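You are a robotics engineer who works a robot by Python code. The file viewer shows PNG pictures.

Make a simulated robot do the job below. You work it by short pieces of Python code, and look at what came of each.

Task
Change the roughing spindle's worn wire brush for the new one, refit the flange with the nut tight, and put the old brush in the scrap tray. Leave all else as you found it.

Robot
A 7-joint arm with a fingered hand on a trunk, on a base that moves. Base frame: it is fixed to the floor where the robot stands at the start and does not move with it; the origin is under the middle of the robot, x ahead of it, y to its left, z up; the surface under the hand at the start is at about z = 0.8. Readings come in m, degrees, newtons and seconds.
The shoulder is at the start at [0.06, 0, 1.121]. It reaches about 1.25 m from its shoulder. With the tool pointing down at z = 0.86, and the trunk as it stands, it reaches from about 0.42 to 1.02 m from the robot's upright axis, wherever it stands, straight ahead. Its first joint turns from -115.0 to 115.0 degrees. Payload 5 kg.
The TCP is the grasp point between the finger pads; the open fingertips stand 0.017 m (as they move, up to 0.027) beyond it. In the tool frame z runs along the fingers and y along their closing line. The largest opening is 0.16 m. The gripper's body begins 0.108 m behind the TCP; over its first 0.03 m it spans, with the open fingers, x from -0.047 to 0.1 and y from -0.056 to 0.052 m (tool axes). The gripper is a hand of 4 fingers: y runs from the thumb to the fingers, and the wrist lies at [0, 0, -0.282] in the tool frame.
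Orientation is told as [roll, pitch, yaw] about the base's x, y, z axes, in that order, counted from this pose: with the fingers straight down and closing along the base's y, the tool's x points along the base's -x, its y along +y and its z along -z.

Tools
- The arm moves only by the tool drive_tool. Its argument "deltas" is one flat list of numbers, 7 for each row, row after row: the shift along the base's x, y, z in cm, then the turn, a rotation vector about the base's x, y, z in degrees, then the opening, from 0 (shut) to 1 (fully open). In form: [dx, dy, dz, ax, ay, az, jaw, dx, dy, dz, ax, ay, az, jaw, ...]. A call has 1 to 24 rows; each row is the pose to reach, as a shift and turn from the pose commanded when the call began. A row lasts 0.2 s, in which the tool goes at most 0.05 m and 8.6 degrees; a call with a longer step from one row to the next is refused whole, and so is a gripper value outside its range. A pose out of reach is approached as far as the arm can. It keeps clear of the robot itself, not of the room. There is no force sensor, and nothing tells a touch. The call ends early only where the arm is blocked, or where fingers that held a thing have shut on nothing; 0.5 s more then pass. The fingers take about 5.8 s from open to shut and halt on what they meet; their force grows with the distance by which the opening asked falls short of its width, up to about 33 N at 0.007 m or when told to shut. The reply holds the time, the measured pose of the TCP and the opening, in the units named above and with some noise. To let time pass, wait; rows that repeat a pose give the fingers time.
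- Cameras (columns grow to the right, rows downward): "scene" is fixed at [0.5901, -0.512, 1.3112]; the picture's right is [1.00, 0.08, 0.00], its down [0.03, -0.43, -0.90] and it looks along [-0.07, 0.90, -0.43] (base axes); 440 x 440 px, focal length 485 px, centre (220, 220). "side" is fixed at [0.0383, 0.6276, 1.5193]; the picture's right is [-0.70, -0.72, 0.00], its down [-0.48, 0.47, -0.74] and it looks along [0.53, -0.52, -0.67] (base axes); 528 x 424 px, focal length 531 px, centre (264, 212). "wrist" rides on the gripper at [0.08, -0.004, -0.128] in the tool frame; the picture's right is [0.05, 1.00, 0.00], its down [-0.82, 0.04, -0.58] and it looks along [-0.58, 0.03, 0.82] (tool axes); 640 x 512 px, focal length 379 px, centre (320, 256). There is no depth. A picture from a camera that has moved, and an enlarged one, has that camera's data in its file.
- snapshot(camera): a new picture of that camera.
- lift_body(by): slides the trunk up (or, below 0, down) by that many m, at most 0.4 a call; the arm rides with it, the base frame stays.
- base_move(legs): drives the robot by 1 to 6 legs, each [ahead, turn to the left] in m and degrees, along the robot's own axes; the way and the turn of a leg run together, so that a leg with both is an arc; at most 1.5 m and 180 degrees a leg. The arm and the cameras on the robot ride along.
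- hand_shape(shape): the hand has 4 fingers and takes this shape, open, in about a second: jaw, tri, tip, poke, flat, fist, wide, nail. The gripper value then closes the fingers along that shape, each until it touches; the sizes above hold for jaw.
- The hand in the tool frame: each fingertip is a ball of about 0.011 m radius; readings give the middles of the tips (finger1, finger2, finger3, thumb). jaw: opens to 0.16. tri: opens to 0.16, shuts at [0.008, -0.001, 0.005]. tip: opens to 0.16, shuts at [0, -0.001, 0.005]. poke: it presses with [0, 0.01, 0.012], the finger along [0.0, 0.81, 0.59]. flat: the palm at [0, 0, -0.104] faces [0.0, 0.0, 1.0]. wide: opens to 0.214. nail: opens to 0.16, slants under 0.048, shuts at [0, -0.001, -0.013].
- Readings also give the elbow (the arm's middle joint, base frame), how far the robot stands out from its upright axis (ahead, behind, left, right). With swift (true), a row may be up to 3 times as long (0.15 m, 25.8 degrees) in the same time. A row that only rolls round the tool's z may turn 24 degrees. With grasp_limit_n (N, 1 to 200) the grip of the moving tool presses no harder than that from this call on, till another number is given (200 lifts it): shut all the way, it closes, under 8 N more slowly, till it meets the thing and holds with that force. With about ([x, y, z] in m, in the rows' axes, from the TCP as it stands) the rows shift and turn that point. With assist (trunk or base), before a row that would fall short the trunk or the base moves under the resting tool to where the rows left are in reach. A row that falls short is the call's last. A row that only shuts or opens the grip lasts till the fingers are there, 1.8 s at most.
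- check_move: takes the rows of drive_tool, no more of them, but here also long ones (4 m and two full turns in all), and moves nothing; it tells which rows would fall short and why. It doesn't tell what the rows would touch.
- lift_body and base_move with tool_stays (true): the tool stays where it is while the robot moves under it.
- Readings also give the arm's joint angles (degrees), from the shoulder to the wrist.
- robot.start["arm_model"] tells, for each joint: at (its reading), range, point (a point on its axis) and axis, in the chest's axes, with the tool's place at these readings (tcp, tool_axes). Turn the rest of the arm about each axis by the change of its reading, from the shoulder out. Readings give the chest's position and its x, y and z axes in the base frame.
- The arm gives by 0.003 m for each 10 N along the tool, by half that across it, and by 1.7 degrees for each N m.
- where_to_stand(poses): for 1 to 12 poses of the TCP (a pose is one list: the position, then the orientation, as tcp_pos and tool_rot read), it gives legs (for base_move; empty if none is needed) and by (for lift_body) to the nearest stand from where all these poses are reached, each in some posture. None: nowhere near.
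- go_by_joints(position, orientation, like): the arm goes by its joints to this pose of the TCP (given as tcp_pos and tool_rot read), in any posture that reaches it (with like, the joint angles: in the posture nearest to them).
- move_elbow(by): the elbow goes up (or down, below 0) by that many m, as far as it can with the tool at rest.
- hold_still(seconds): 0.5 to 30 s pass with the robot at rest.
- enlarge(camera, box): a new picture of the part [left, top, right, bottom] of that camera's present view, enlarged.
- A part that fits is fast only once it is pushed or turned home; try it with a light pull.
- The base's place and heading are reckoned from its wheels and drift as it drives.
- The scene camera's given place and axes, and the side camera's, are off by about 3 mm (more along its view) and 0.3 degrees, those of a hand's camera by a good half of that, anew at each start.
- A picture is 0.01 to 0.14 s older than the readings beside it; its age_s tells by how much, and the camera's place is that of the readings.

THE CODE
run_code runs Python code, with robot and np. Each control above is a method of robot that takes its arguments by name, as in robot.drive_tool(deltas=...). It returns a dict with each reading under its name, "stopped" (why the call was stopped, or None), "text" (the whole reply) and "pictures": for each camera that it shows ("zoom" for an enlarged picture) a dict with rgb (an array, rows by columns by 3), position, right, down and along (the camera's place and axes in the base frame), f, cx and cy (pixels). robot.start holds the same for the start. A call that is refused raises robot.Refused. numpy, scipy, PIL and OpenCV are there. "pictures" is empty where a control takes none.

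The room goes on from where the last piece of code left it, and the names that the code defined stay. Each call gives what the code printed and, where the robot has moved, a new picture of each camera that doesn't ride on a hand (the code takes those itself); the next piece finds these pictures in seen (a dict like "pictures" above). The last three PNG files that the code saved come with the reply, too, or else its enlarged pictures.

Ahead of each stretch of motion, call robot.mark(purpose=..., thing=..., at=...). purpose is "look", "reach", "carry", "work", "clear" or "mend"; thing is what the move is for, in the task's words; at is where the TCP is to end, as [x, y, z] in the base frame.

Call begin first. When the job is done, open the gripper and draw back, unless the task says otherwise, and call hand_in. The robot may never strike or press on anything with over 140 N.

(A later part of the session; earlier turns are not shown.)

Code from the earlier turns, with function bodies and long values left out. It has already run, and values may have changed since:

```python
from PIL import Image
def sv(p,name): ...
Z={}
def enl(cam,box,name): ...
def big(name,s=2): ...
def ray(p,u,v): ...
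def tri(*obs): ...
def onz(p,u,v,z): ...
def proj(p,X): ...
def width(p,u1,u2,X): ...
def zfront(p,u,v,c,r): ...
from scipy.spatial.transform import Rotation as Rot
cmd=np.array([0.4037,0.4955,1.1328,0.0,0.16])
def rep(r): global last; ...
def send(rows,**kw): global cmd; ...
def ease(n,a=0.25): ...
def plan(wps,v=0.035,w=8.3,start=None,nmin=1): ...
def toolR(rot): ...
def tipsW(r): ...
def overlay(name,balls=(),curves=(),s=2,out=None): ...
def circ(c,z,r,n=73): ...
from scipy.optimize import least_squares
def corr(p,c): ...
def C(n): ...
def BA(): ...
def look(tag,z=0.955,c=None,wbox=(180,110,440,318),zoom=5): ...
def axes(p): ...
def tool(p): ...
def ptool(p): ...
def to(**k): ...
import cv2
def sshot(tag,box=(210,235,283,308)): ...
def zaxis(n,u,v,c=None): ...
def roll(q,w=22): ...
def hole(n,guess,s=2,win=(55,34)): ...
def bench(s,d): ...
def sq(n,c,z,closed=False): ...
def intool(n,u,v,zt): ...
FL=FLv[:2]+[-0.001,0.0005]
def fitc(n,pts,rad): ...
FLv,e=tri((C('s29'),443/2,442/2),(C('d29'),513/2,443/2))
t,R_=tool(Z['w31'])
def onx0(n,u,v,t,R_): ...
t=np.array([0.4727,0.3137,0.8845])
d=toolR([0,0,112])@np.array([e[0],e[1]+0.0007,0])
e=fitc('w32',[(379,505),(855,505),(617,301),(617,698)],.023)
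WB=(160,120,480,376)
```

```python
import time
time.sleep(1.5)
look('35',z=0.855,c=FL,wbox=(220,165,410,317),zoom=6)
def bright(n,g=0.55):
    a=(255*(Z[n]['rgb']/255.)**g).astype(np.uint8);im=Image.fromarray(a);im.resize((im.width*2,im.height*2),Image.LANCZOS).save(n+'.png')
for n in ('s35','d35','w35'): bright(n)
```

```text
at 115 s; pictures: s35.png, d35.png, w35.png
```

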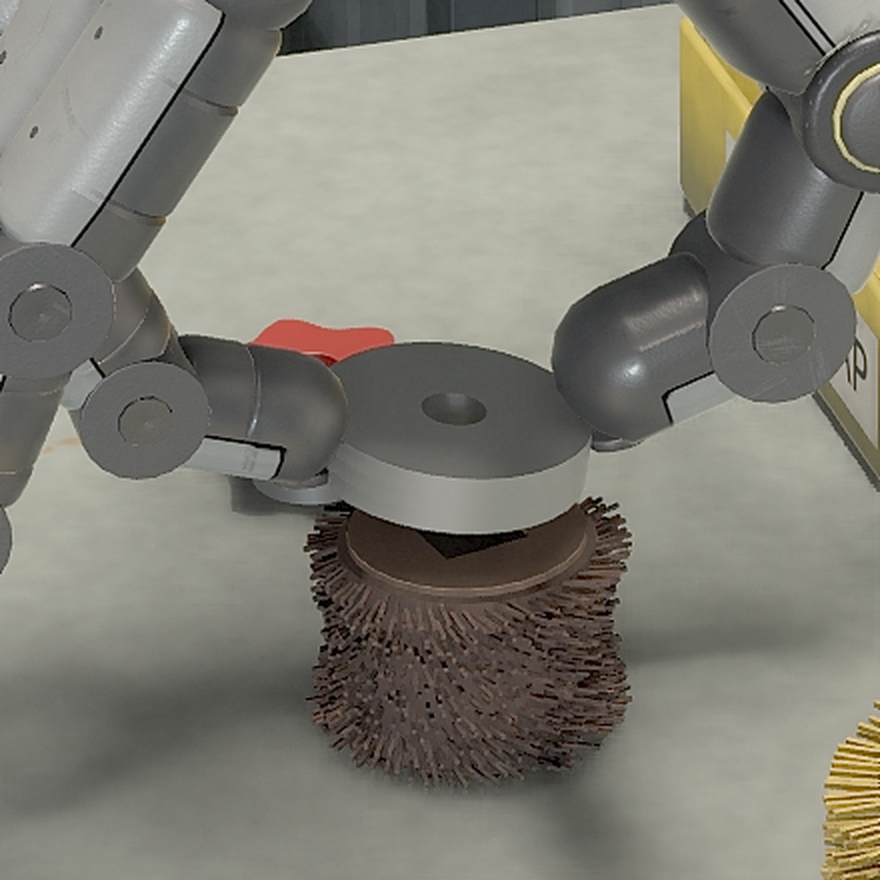

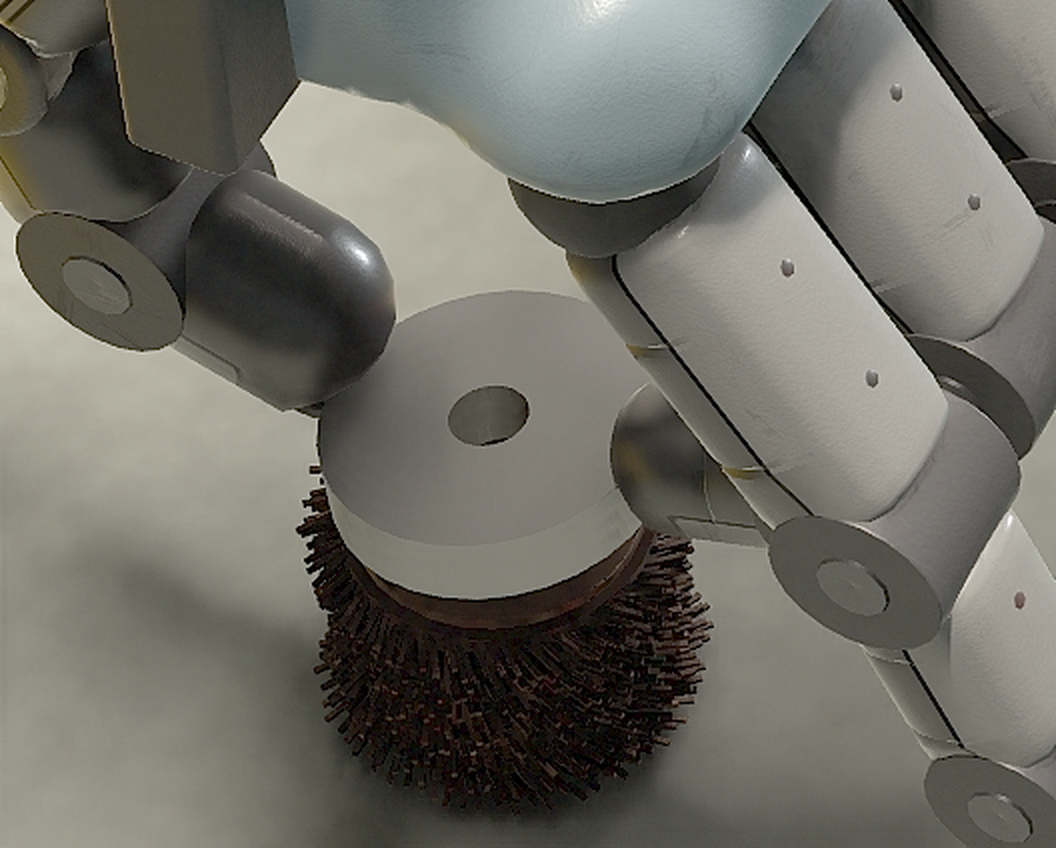

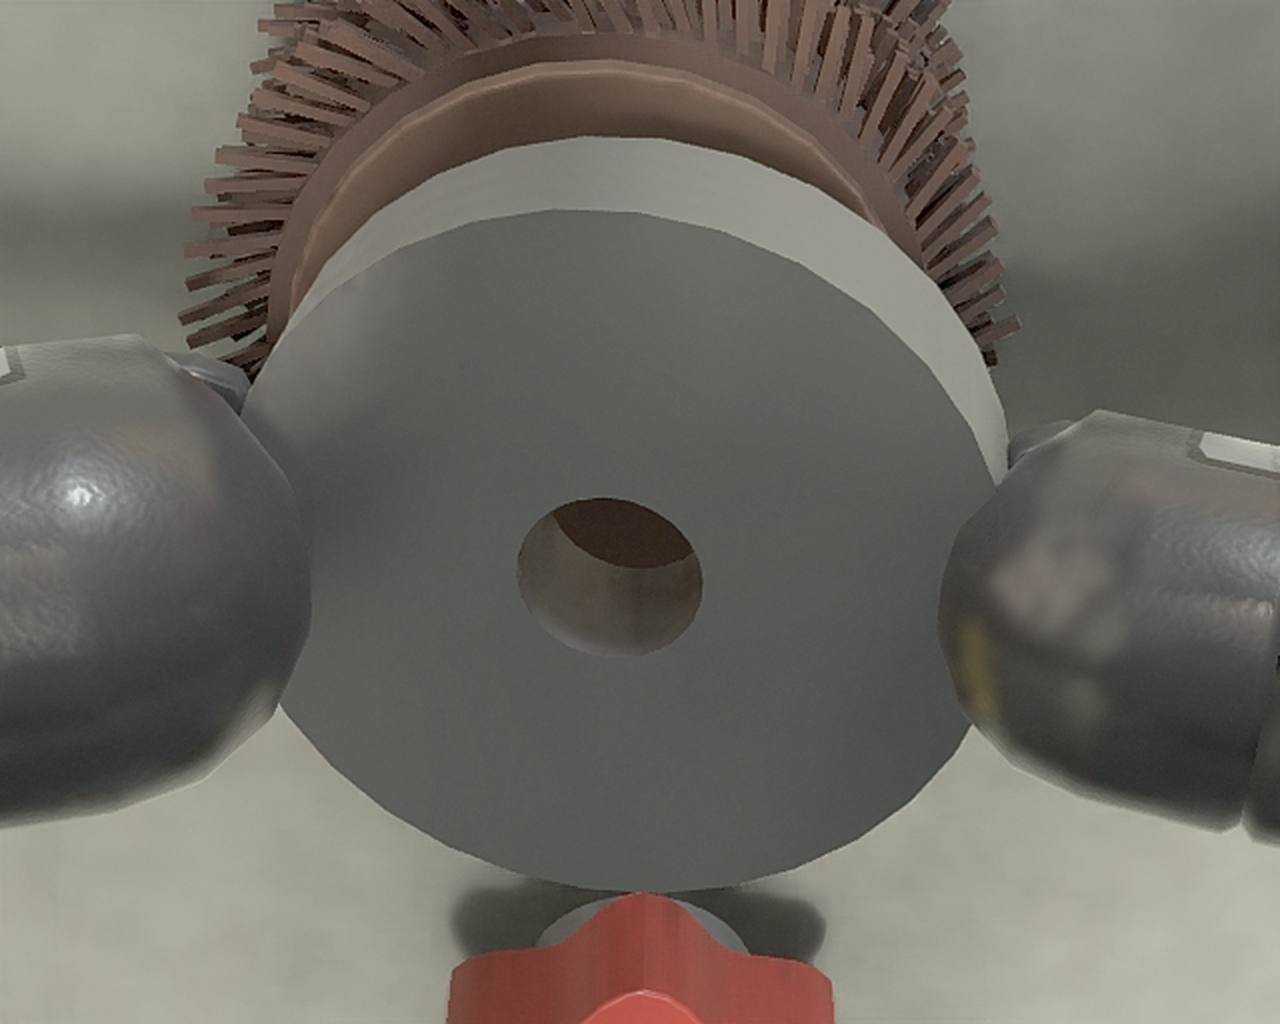

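```python
def fitdisc(obs,x0):
    # obs: (image, u, v, radius, depth below top)
    def f(x):
        n=np.array([x[3],x[4],1.]);n/=np.linalg.norm(n);e=[]
        for im,u,v,rad,h in obs:
            o,d=ray(C(im),u/2,v/2);c=x[:3]-n*h;P=o+d*((c-o)@n)/(d@n);e.append(np.linalg.norm(P-c)-rad)
        return np.array(e)
    s=least_squares(f,[*x0,0,0],x_scale=[.001]*3+[.02]*2);n=np.array([s.x[3],s.x[4],1.]);n/=np.linalg.norm(n)
    print('top',s.x[:3],'n',n,'tilt',np.degrees(np.arccos(n[2])),'rms',np.std(s.fun));return s.x[:3],n
def ob(im,pts,rad,h): return [(im,u,v,rad,h) for u,v in pts]
ow=ob('w35',[(242,414),(330,294),(470,222),(560,209),(720,230),(865,310),(965,430),(985,465),(968,728),(860,838),(730,884),(545,882),(400,820),(285,715)],.023,0)+ob('w35',[(375,217),(520,145),(600,136),(745,157),(880,232),(975,345)],.023,.01)+ob('w35',[(517,570),(600,497),(703,585),(618,657)],.0055,0)+ob('w35',[(553,514),(590,555),(642,568),(694,552)],.0055,.01)
cw,nw=fitdisc(ow,[.475,.314,.857])
of=ob('s35',[(335,370),(380,349),(435,342),(500,350),(552,372),(590,437),(560,466),(480,479),(400,468),(345,444)],.023,0)+ob('s35',[(350,505),(400,525),(470,534),(540,526),(575,507)],.023,.01)+ob('s35',[(422,406),(487,410),(452,392),(457,425)],.0055,0)+ob('d35',[(398,322),(450,299),(515,290),(585,301),(319,425),(360,520),(450,545),(550,528),(615,494)],.023,0)+ob('d35',[(380,577),(470,600),(560,585),(630,540)],.023,.01)+ob('d35',[(448,421),(529,410),(495,385),(482,445)],.0055,0)
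cf,nf=fitdisc(of,[.475,.314,.857])
t,R_=tool(Z['w35']);print('in tool',R_.T@(cw-t),R_.T@nw,R_.T@nf)
rep(robot.hold_still(seconds=1.5))
look('36',z=0.855,c=FL,wbox=(220,165,410,317),zoom=6)
def shift(a,b,box):
    A=cv2.cvtColor(Z[a]['rgb'],cv2.COLOR_RGB2GRAY).astype(np.float32);B=cv2.cvtColor(Z[b]['rgb'],cv2.COLOR_RGB2GRAY).astype(np.float32)
    A,B=[cv2.resize(x,None,fx=2,fy=2,interpolation=cv2.INTER_CUBIC) for x in (A,B)]
    l,t,r,bb=box;m=cv2.matchTemplate(B[t-30:bb+30,l-30:r+30],A[t:bb,l:r],cv2.TM_CCOEFF_NORMED);j,i=np.unravel_index(m.argmax(),m.shape);return i-30,j-30,float(m.max())
print(shift('w35','w36',(500,480,720,670)),shift('w35','w36',(260,200,460,400)))
bright('w36')
```

```text
top [0.4754 0.3155 0.8581] n [0.1373 0.0166 0.9904] tilt 7.949901478962598 rms 0.00010445464435722976
top [0.4759 0.3164 0.8581] n [0.1175 0.0137 0.993 ] tilt 6.795496348651884 rms 0.0002917564103786312
in tool [-0.0024 -0.0027 -0.007 ] [ 0.0386 -0.1307 -0.9907] [ 0.0338 -0.1113 -0.9932]
t 116.3 stop None tcp [0.4748 0.3132 0.8502] rot [0.0, 0.1, 111.9] gap 0.0331 | cmd [  0.4728   0.3139   0.85   112.       0.    ]
   tips [[0.0296, 0.0945, 0.0057], [-0.001, 0.0256, -0.0122], [-0.0299, 0.0953, 0.0053], [-0.0003, -0.0306, -0.0127]] q [-1.4, 38.2, 43.0, 125.2, -48.1, 34.7, -121.7]
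(np.int64(0), np.int64(0), 0.995817244052887) (np.int64(0), np.int64(0), 0.9948345422744751)
at 116 s; pictures: scene, side, s36.png, d36.png, w36.png
```

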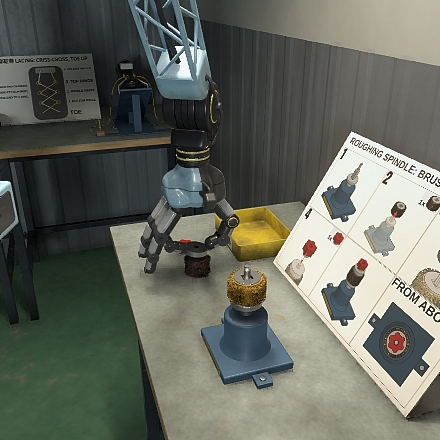

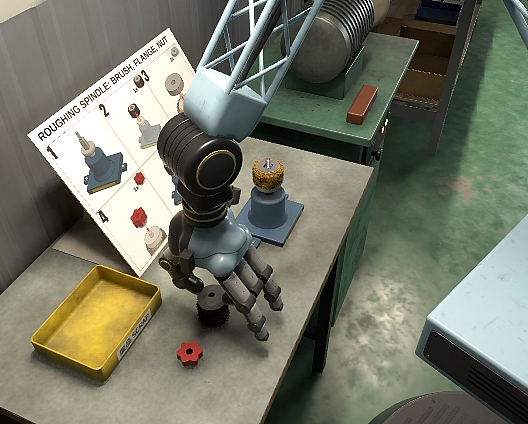

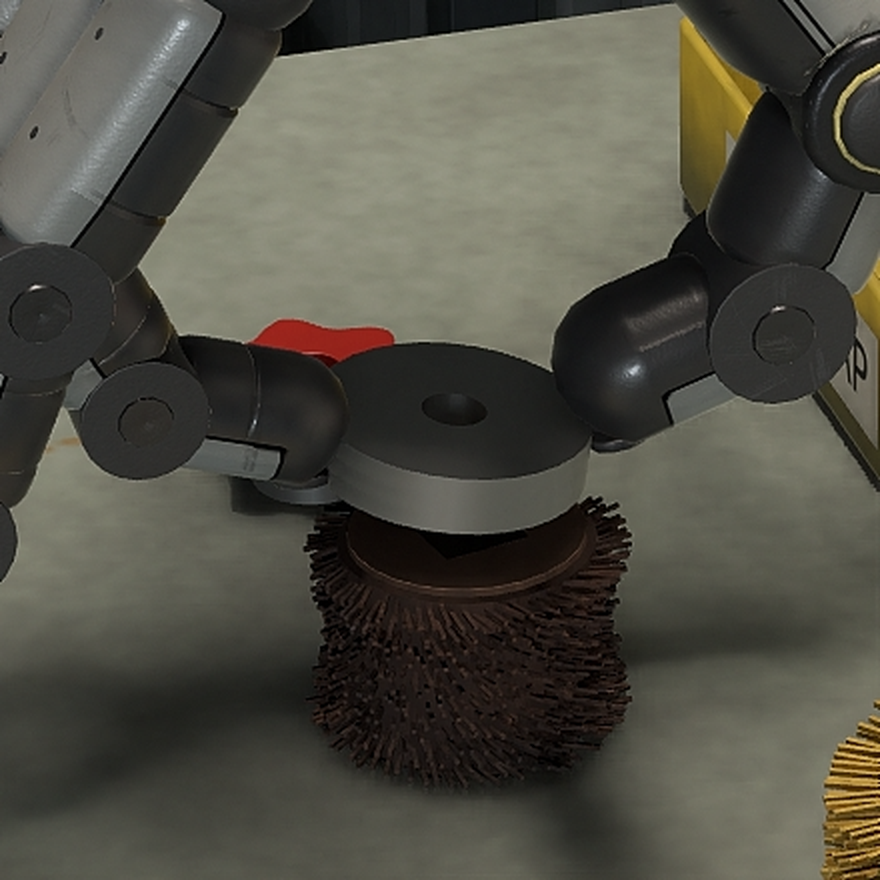

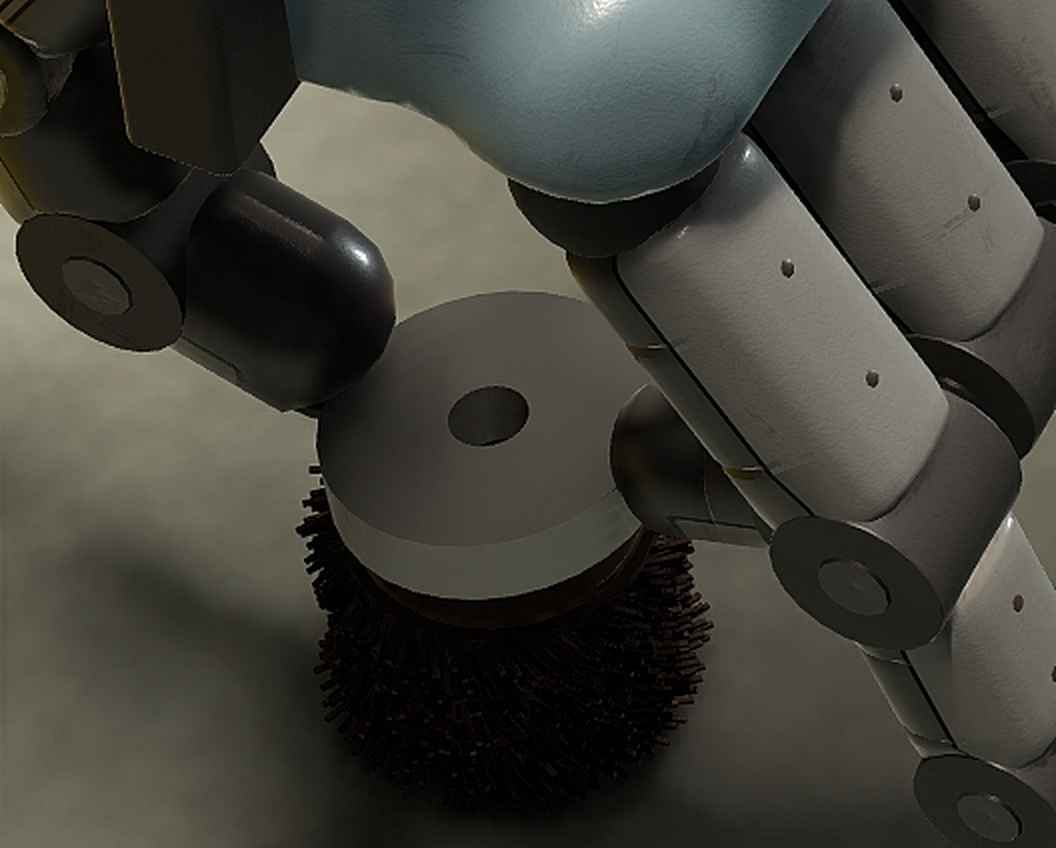

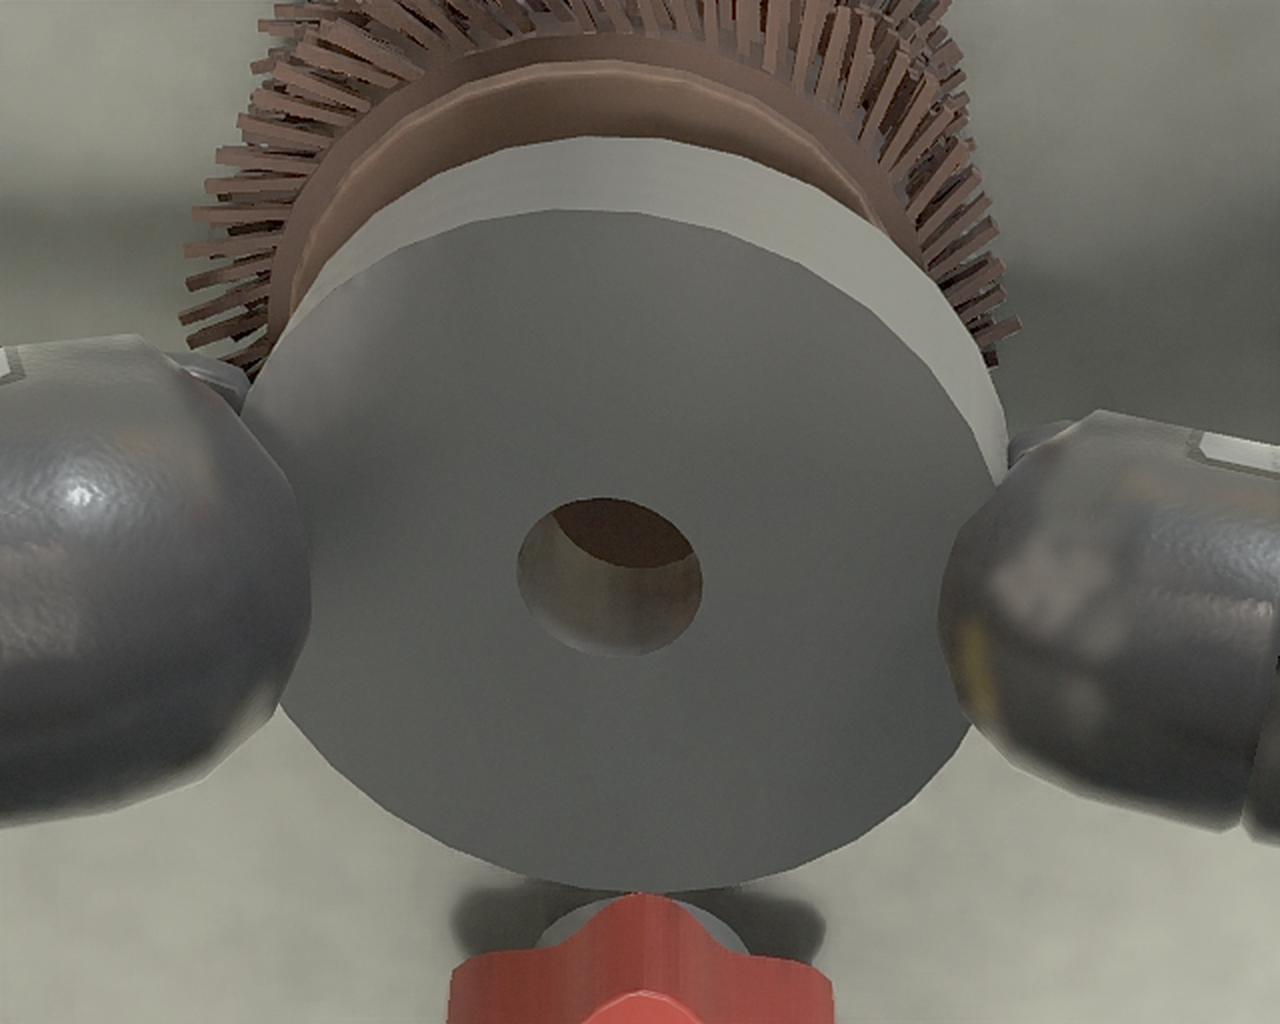

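```python
nm=(nw+nf)/2;nm/=np.linalg.norm(nm)
ax_=np.cross(nm,[0,0,1.]);TV=Rot.from_euler('z',-112,degrees=True).apply(ax_/np.linalg.norm(ax_)*np.arccos(nm[2]))
tau=0.0
def RR(yaw,t): return Rot.from_euler('z',yaw,degrees=True)*Rot.from_rotvec(TV*t)
def sendT(rows,taus,**kw):
    global cmd,tau
    rows=np.array(rows,float);taus=np.broadcast_to(taus,len(rows));assert len(rows)<=24;d=[]
    for q,t in zip(rows,taus):
        d+=[*((q[:3]-cmd[:3])*100),*np.degrees((RR(q[3],t)*RR(cmd[3],tau).inv()).as_rotvec()),q[4]/0.16]
    r=robot.drive_tool(deltas=[float(x) for x in d],**kw);cmd=rows[-1].copy();tau=float(taus[-1]);rep(r)
    if r['stopped']: print(r['text']);raise RuntimeError
    return r
bias=np.array([0.0009,-0.0005,0.0005])
offl=RR(112,0).inv().apply(np.array([0.0027,0.0013,0.0081])-bias)
tgt=np.array([0.5796,0.0892,0.972])-bias-RR(106,1).apply(offl);print(tgt)
robot.mark(purpose='carry',thing='flange',at=[tgt[0],tgt[1],0.942])
p0=cmd[:2].copy();p1=tgt[:2]
R=plan([[*p0,0.868,112,0],[*(p0+(p1-p0)*.3),0.955,110,0],[*(p0+(p1-p0)*.8),0.982,107,0],[*tgt,106,0]],v=0.018);print(len(R))
r=sendT(R,np.clip((np.arange(len(R))-2)/(len(R)-6),0,1))
look('37',z=0.96,wbox=(220,165,410,317),zoom=6)
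for n in ('s37','d37','w37'): bright(n)
print(shift('w35','w37',(500,480,720,670)))
```

```text
[0.5777 0.0881 0.9637]
20
t 120.7 stop None tcp [0.5798 0.0875 0.9647] rot [-7.2, 1.9, 106.1] gap 0.0331 | cmd [  0.5777   0.0881   0.9637 106.       0.    ]
   tips [[0.0296, 0.0945, 0.0057], [0.0003, 0.0263, -0.0119], [-0.0296, 0.0943, 0.0053], [-0.0003, -0.0306, -0.0127]] q [34.3, 24.2, 52.0, 127.2, -37.1, 35.5, -152.2]
(np.int64(-30), np.int64(30), 0.153329536318779)
at 121 s; pictures: scene, side, s37.png, d37.png, w37.png
```

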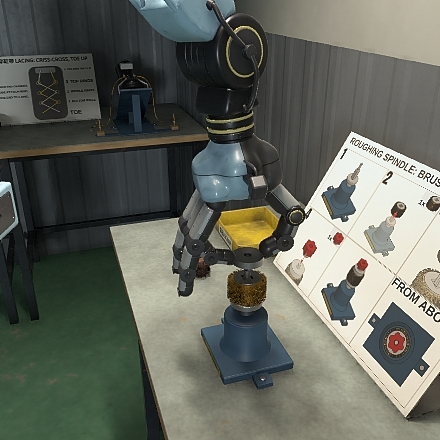

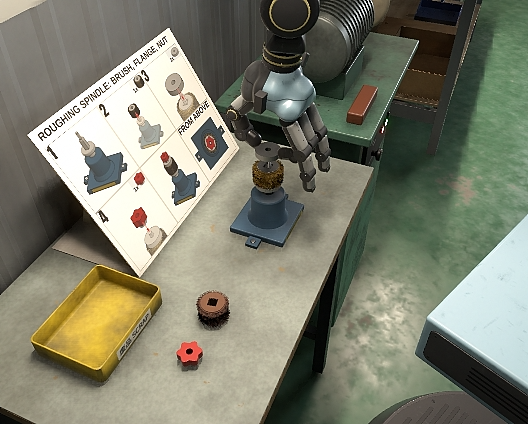

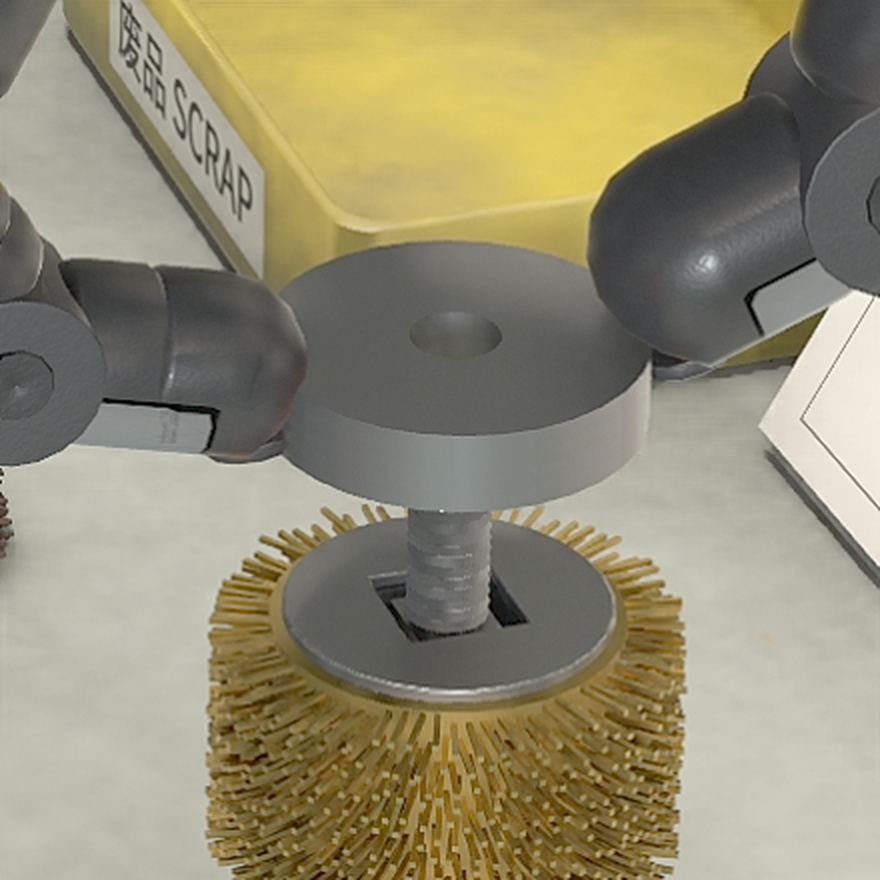

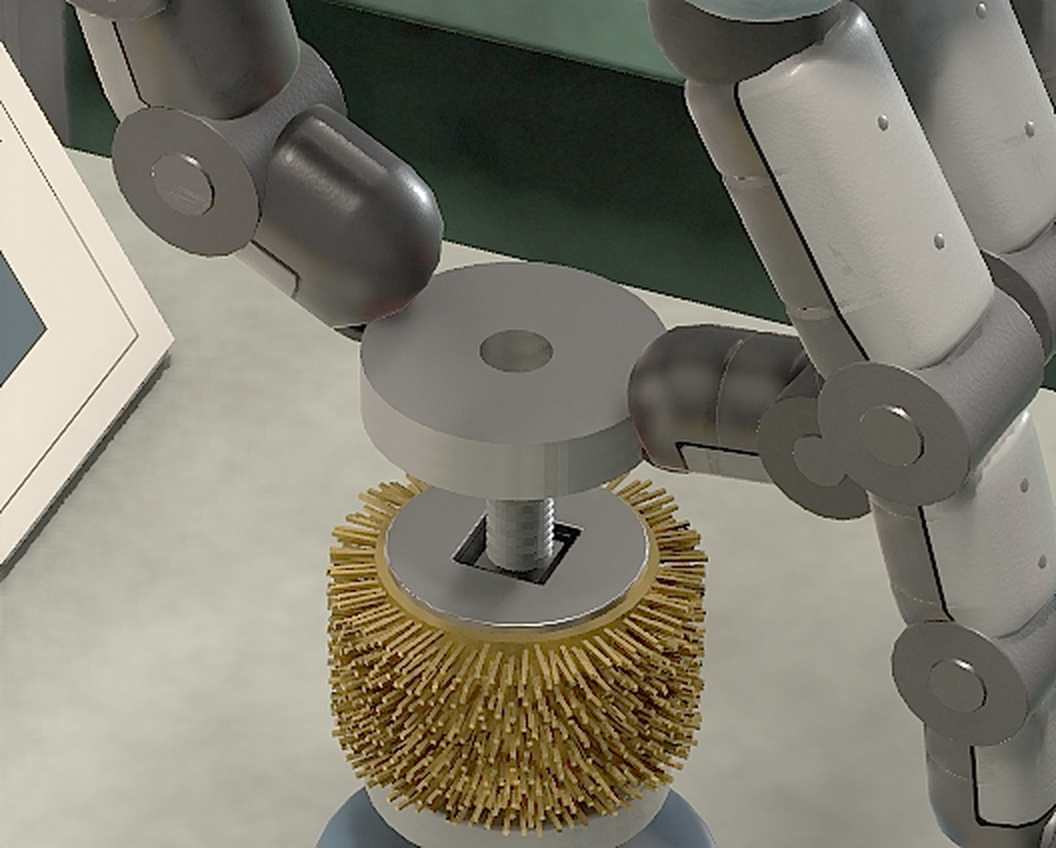

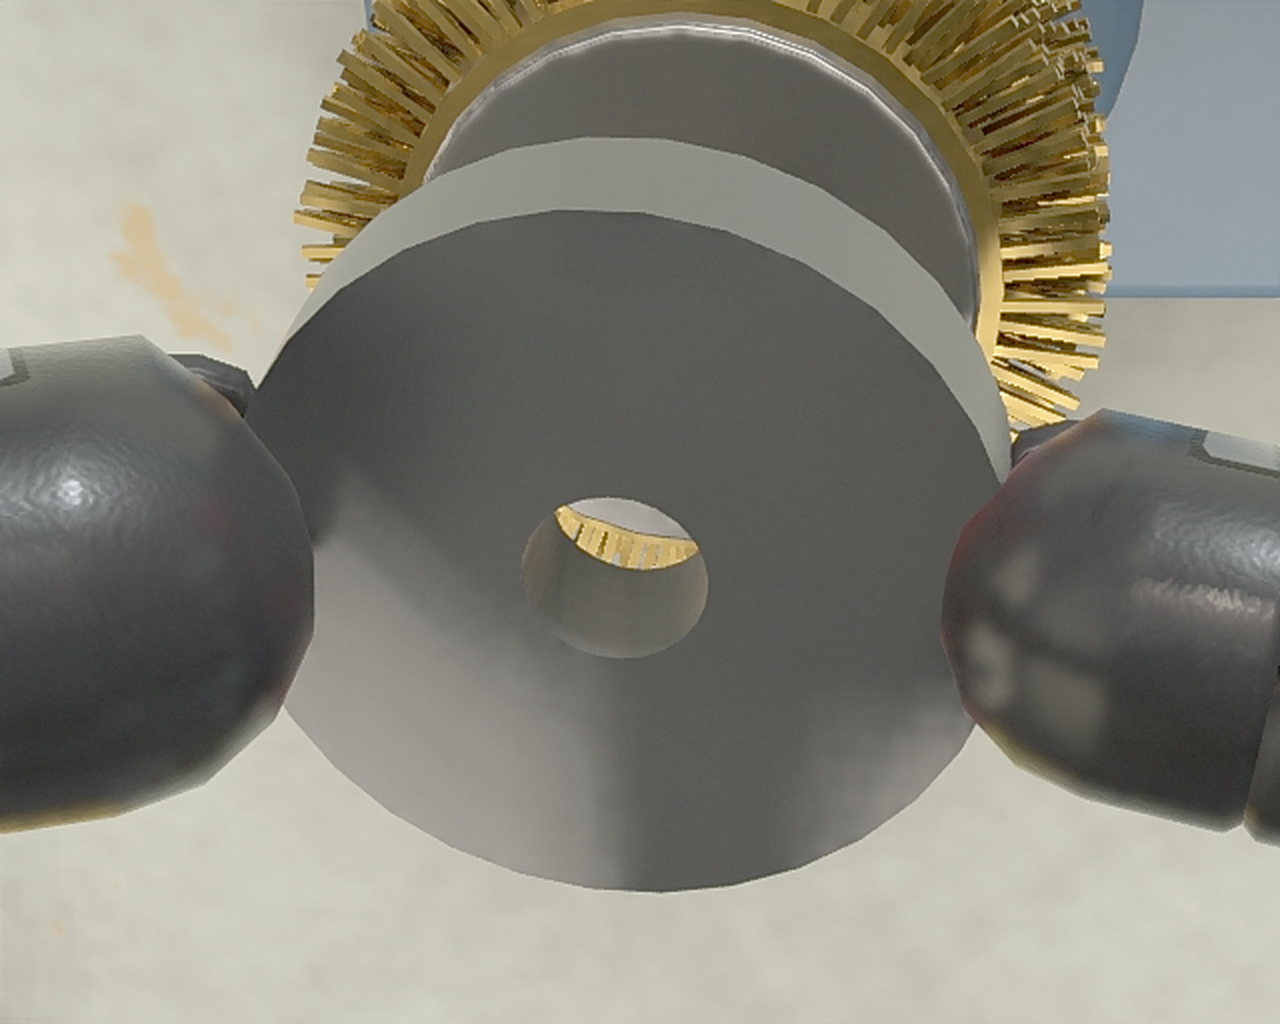

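```python
x,e=tri((C('s37'),456/2,335/2),(C('d37'),516.3/2,351.3/2));print(x,e)
of=ob('s37',[(283,291),(350,254),(450,240),(540,250),(586,268),(652,350),(620,395),(540,427),(450,435),(360,423),(300,398)],.023,0)+ob('s37',[(300,472),(380,503),(450,511),(560,498),(630,459)],.023,.01)+ob('s37',[(410,334),(502,336),(456,311),(456,359)],.0055,0)+ob('d37',[(435,274),(515,262),(600,276),(660,318),(360,355),(400,415),(515,444),(600,430)],.023,0)+ob('d37',[(400,468),(515,499),(600,485)],.023,.01)
cf,nf=fitdisc(of,x)
d=np.array([0.5796,0.0892])-x[:2];print(d)
assert np.linalg.norm(d)<0.002
q1=to(dx=d[0],dy=d[1],dz=0.9680-x[2])
r=sendT(plan([q1],v=0.003),1)
look('38',z=0.96,wbox=(220,165,410,317),zoom=6)
ds,dd=shift('s37','s38',(395,300,515,370)),shift('d37','d38',(465,320,565,385));print(ds,dd)
for n in ('s38','d38'): bright(n)
```

```text
[0.5799 0.09   0.9733] [0.0001, 0.0001]
top [0.5799 0.09   0.9733] n [-0.0067 -0.0028  1.    ] tilt 0.41874330056581294 rms 0.00016989776156214298
[-0.0003 -0.0008]
t 121.4 stop None tcp [0.5793 0.0859 0.959 ] rot [-7.2, 1.9, 106.1] gap 0.032 | cmd [  0.5774   0.0873   0.9584 106.       0.    ]
   tips [[0.0296, 0.0945, 0.0057], [0.0003, 0.028, -0.0111], [-0.0296, 0.0943, 0.0053], [-0.0005, -0.0303, -0.0144]] q [33.8, 24.5, 51.3, 127.4, -37.8, 35.0, -151.6]
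(np.int64(8), np.int64(3), 0.47536537051200867) (np.int64(15), np.int64(30), 0.9218527674674988)
at 121 s; pictures: scene, side, w38.png, s38.png, d38.png
```

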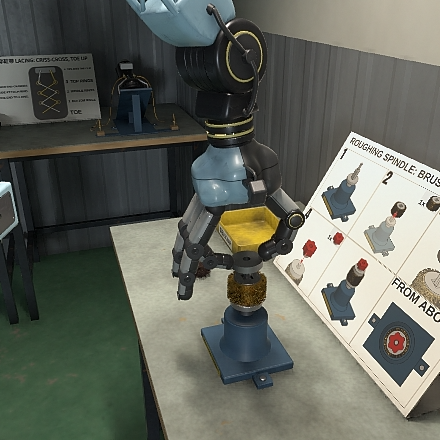

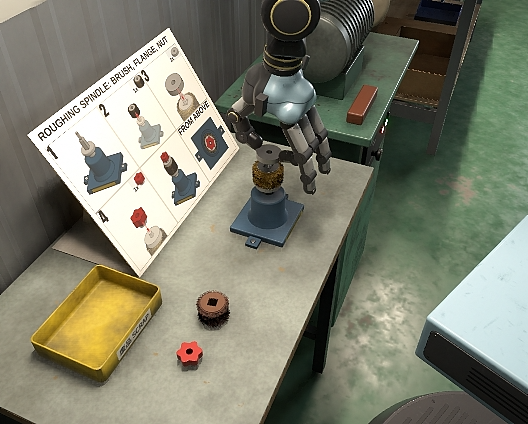

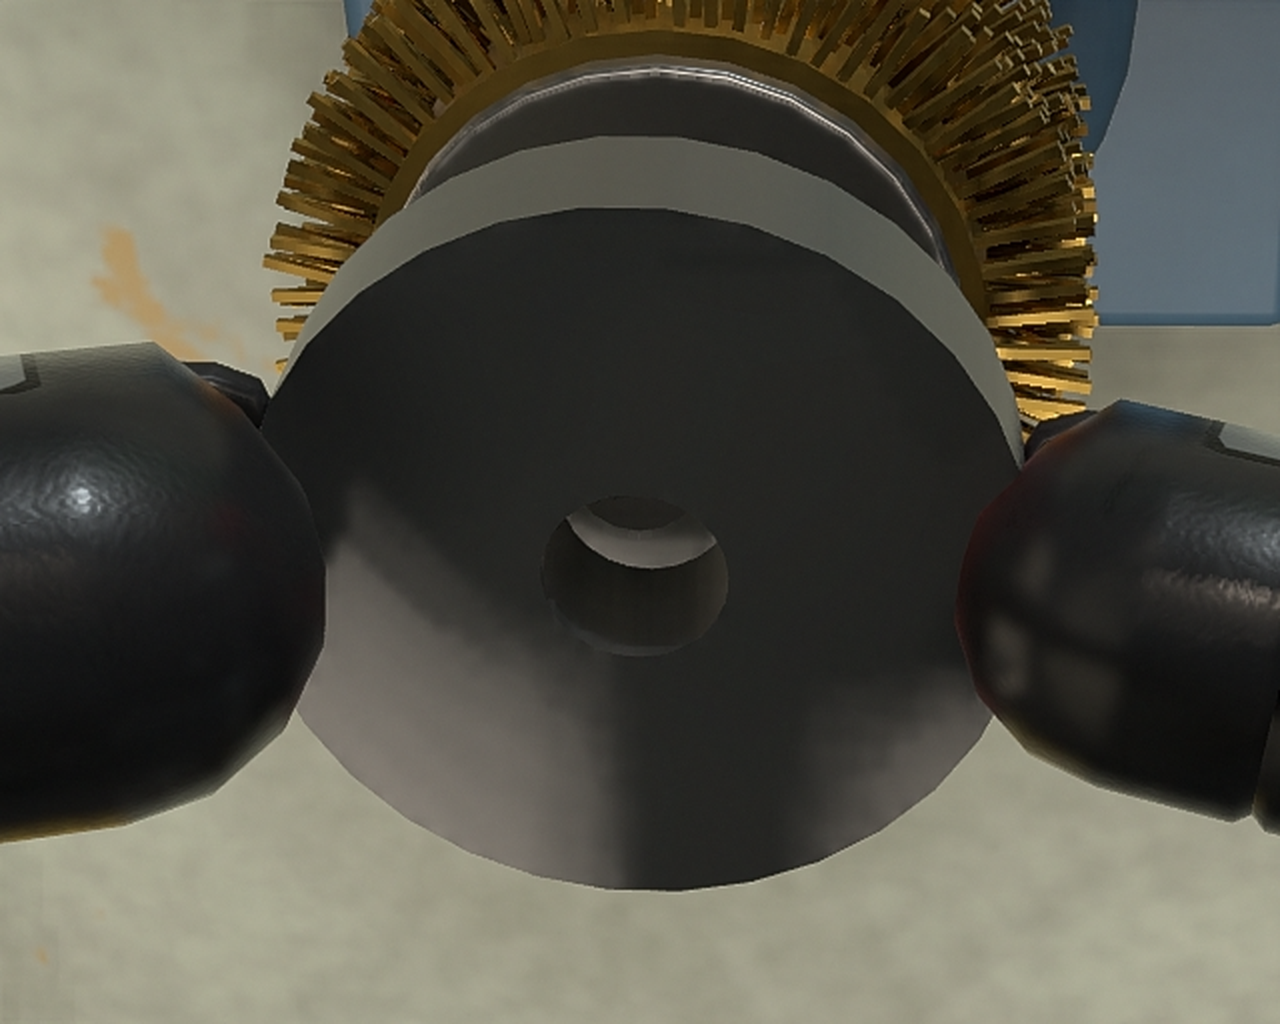

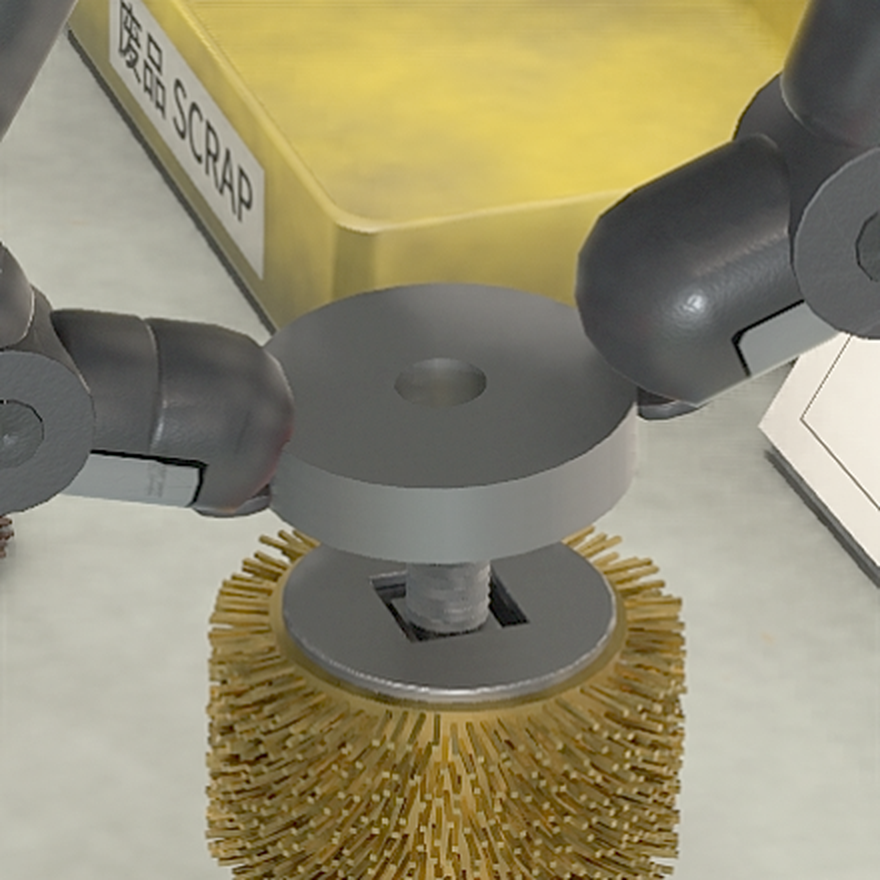

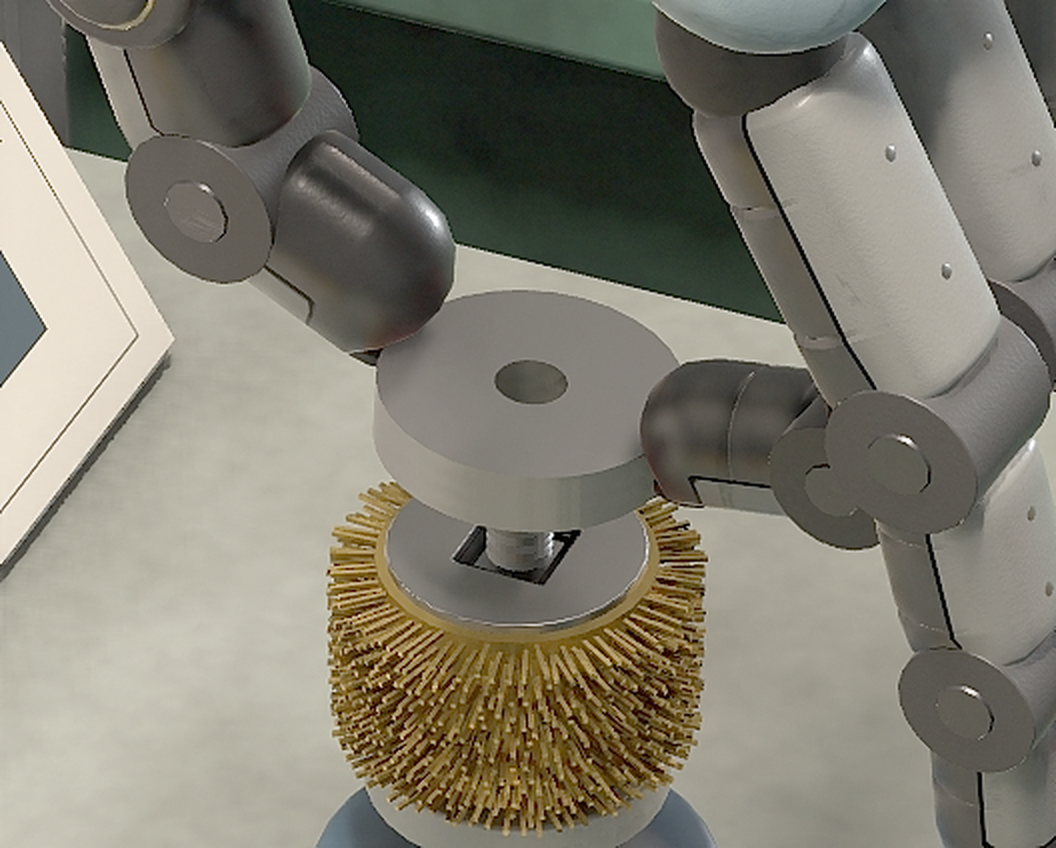

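```python
x,e=tri((C('s38'),441/2,383/2),(C('d38'),531.5/2,382/2));print(x,e)
of=ob('s38',[(264,344),(330,303),(445,283),(530,291),(577,306),(637,388),(600,445),(520,478),(430,489),(340,477),(285,452)],.023,0)+ob('s38',[(290,525),(370,556),(440,563),(540,548),(615,507)],.023,.01)+ob('s38',[(395,383),(487,382),(441,358),(441,407)],.0055,0)+ob('d38',[(447,302),(530,290),(615,305),(679,361),(376,380),(415,443),(535,477),(620,463)],.023,0)+ob('d38',[(410,495),(530,531),(620,516)],.023,.01)
cf,nf=fitdisc(of,x)
look('39',z=0.96,wbox=(220,165,410,317),zoom=6)
print(shift('s38','s39',(385,350,500,420)),shift('d38','d39',(480,350,580,415)),shift('w38','w39',(520,480,740,670)))
for n in ('s39','d39','w39'): bright(n)
```

```text
[0.5783 0.0883 0.9677] [0.0001, 0.0001]
top [0.5784 0.0884 0.9677] n [-0.0475 -0.025   0.9986] tilt 3.0781237775022885 rms 0.00021297690592886524
(np.int64(0), np.int64(0), 0.9899848699569702) (np.int64(0), np.int64(0), 0.9991499781608582) (np.int64(0), np.int64(0), 0.998229444026947)
at 121 s; pictures: s39.png, d39.png, w39.png
```

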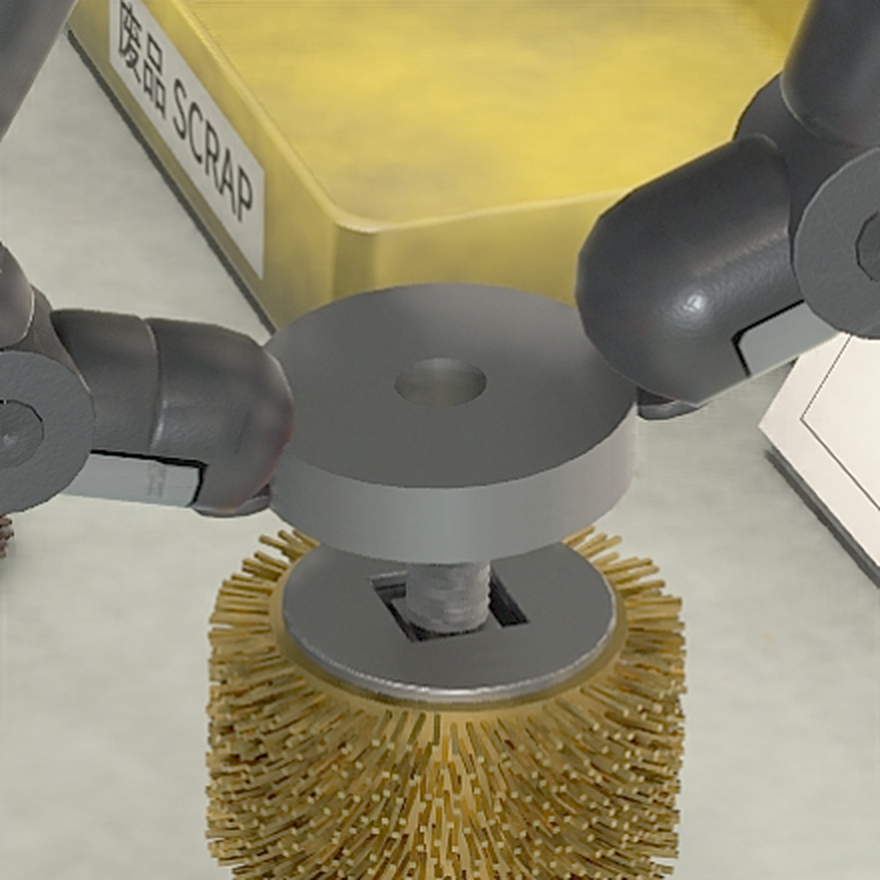

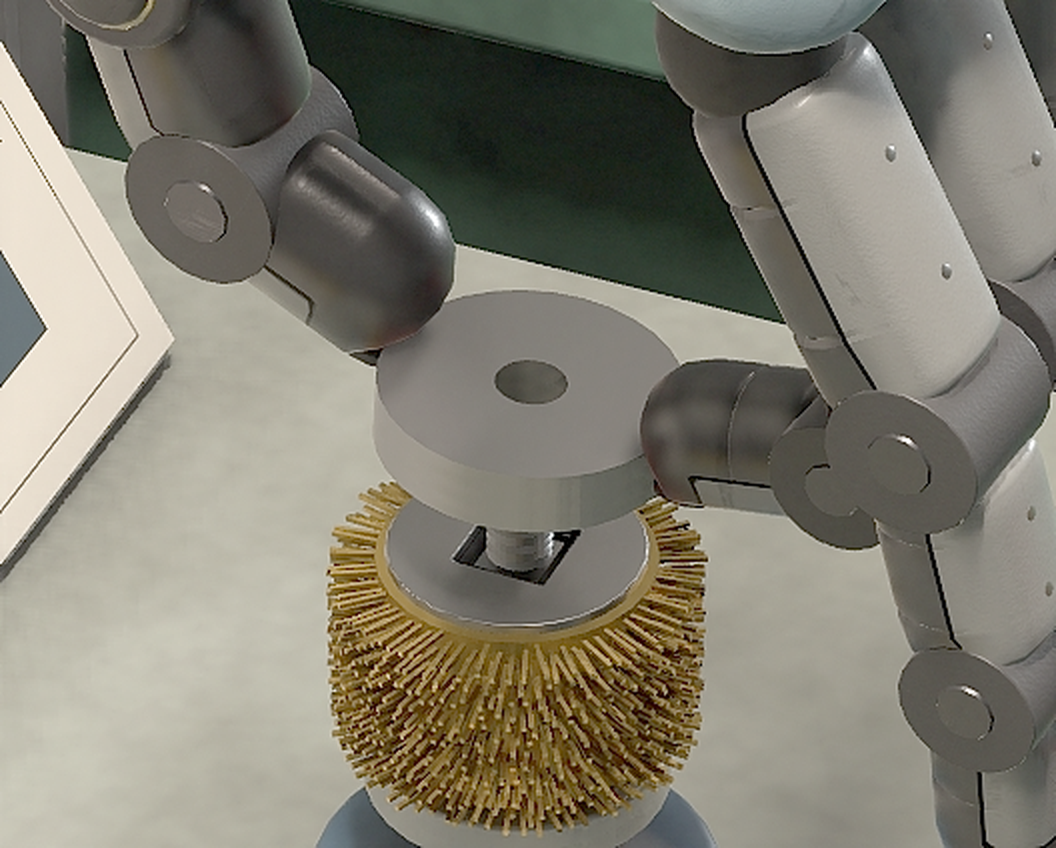

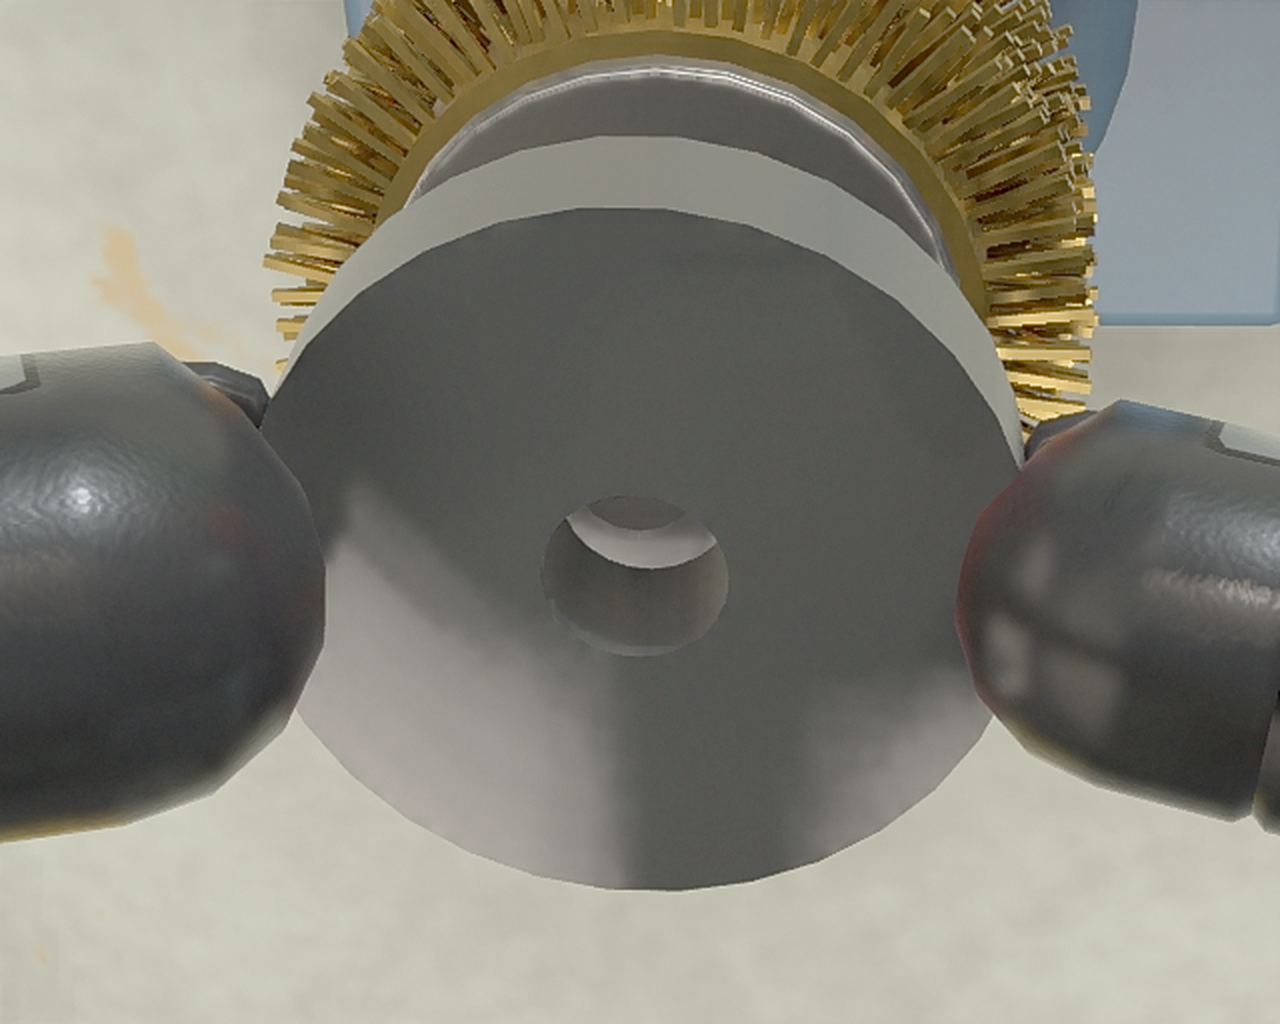

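```python
tcpv=cmd[:3]+bias
dR=RR(106,0.62)*RR(106,1).inv()
cn=tcpv+dR.apply(cf-tcpv);nn=dR.apply(nf);mid=cn-nn*0.007;print(cn,nn)
d=np.array([0.5796,0.0892])-mid[:2];print(d)
r=sendT([to(dx=d[0]*.6,dy=d[1]*.6,dz=-0.0003),to(dx=d[0],dy=d[1],dz=-0.0012),to(dx=d[0],dy=d[1],dz=-0.0035)],[0.78,0.62,0.62])
look('40',z=0.96,wbox=(220,165,410,317),zoom=6)
for n in ('s40','d40','w40'): bright(n)
```

```text
[0.5788 0.0884 0.9677] [ 0.0013 -0.0243  0.9997]
[0.0008 0.0006]
t 122.5 stop None tcp [0.5795 0.0865 0.9547] rot [-4.5, 1.5, 106.2] gap 0.0325 | cmd [  0.5783   0.0879   0.9549 106.       0.    ]
   tips [[0.0296, 0.0945, 0.0057], [0.0003, 0.028, -0.0111], [-0.0296, 0.0943, 0.0053], [-0.0005, -0.0303, -0.0144]] q [33.4, 26.6, 51.5, 125.5, -36.7, 38.2, -152.7]
at 122 s; pictures: scene, side, s40.png, d40.png, w40.png
```

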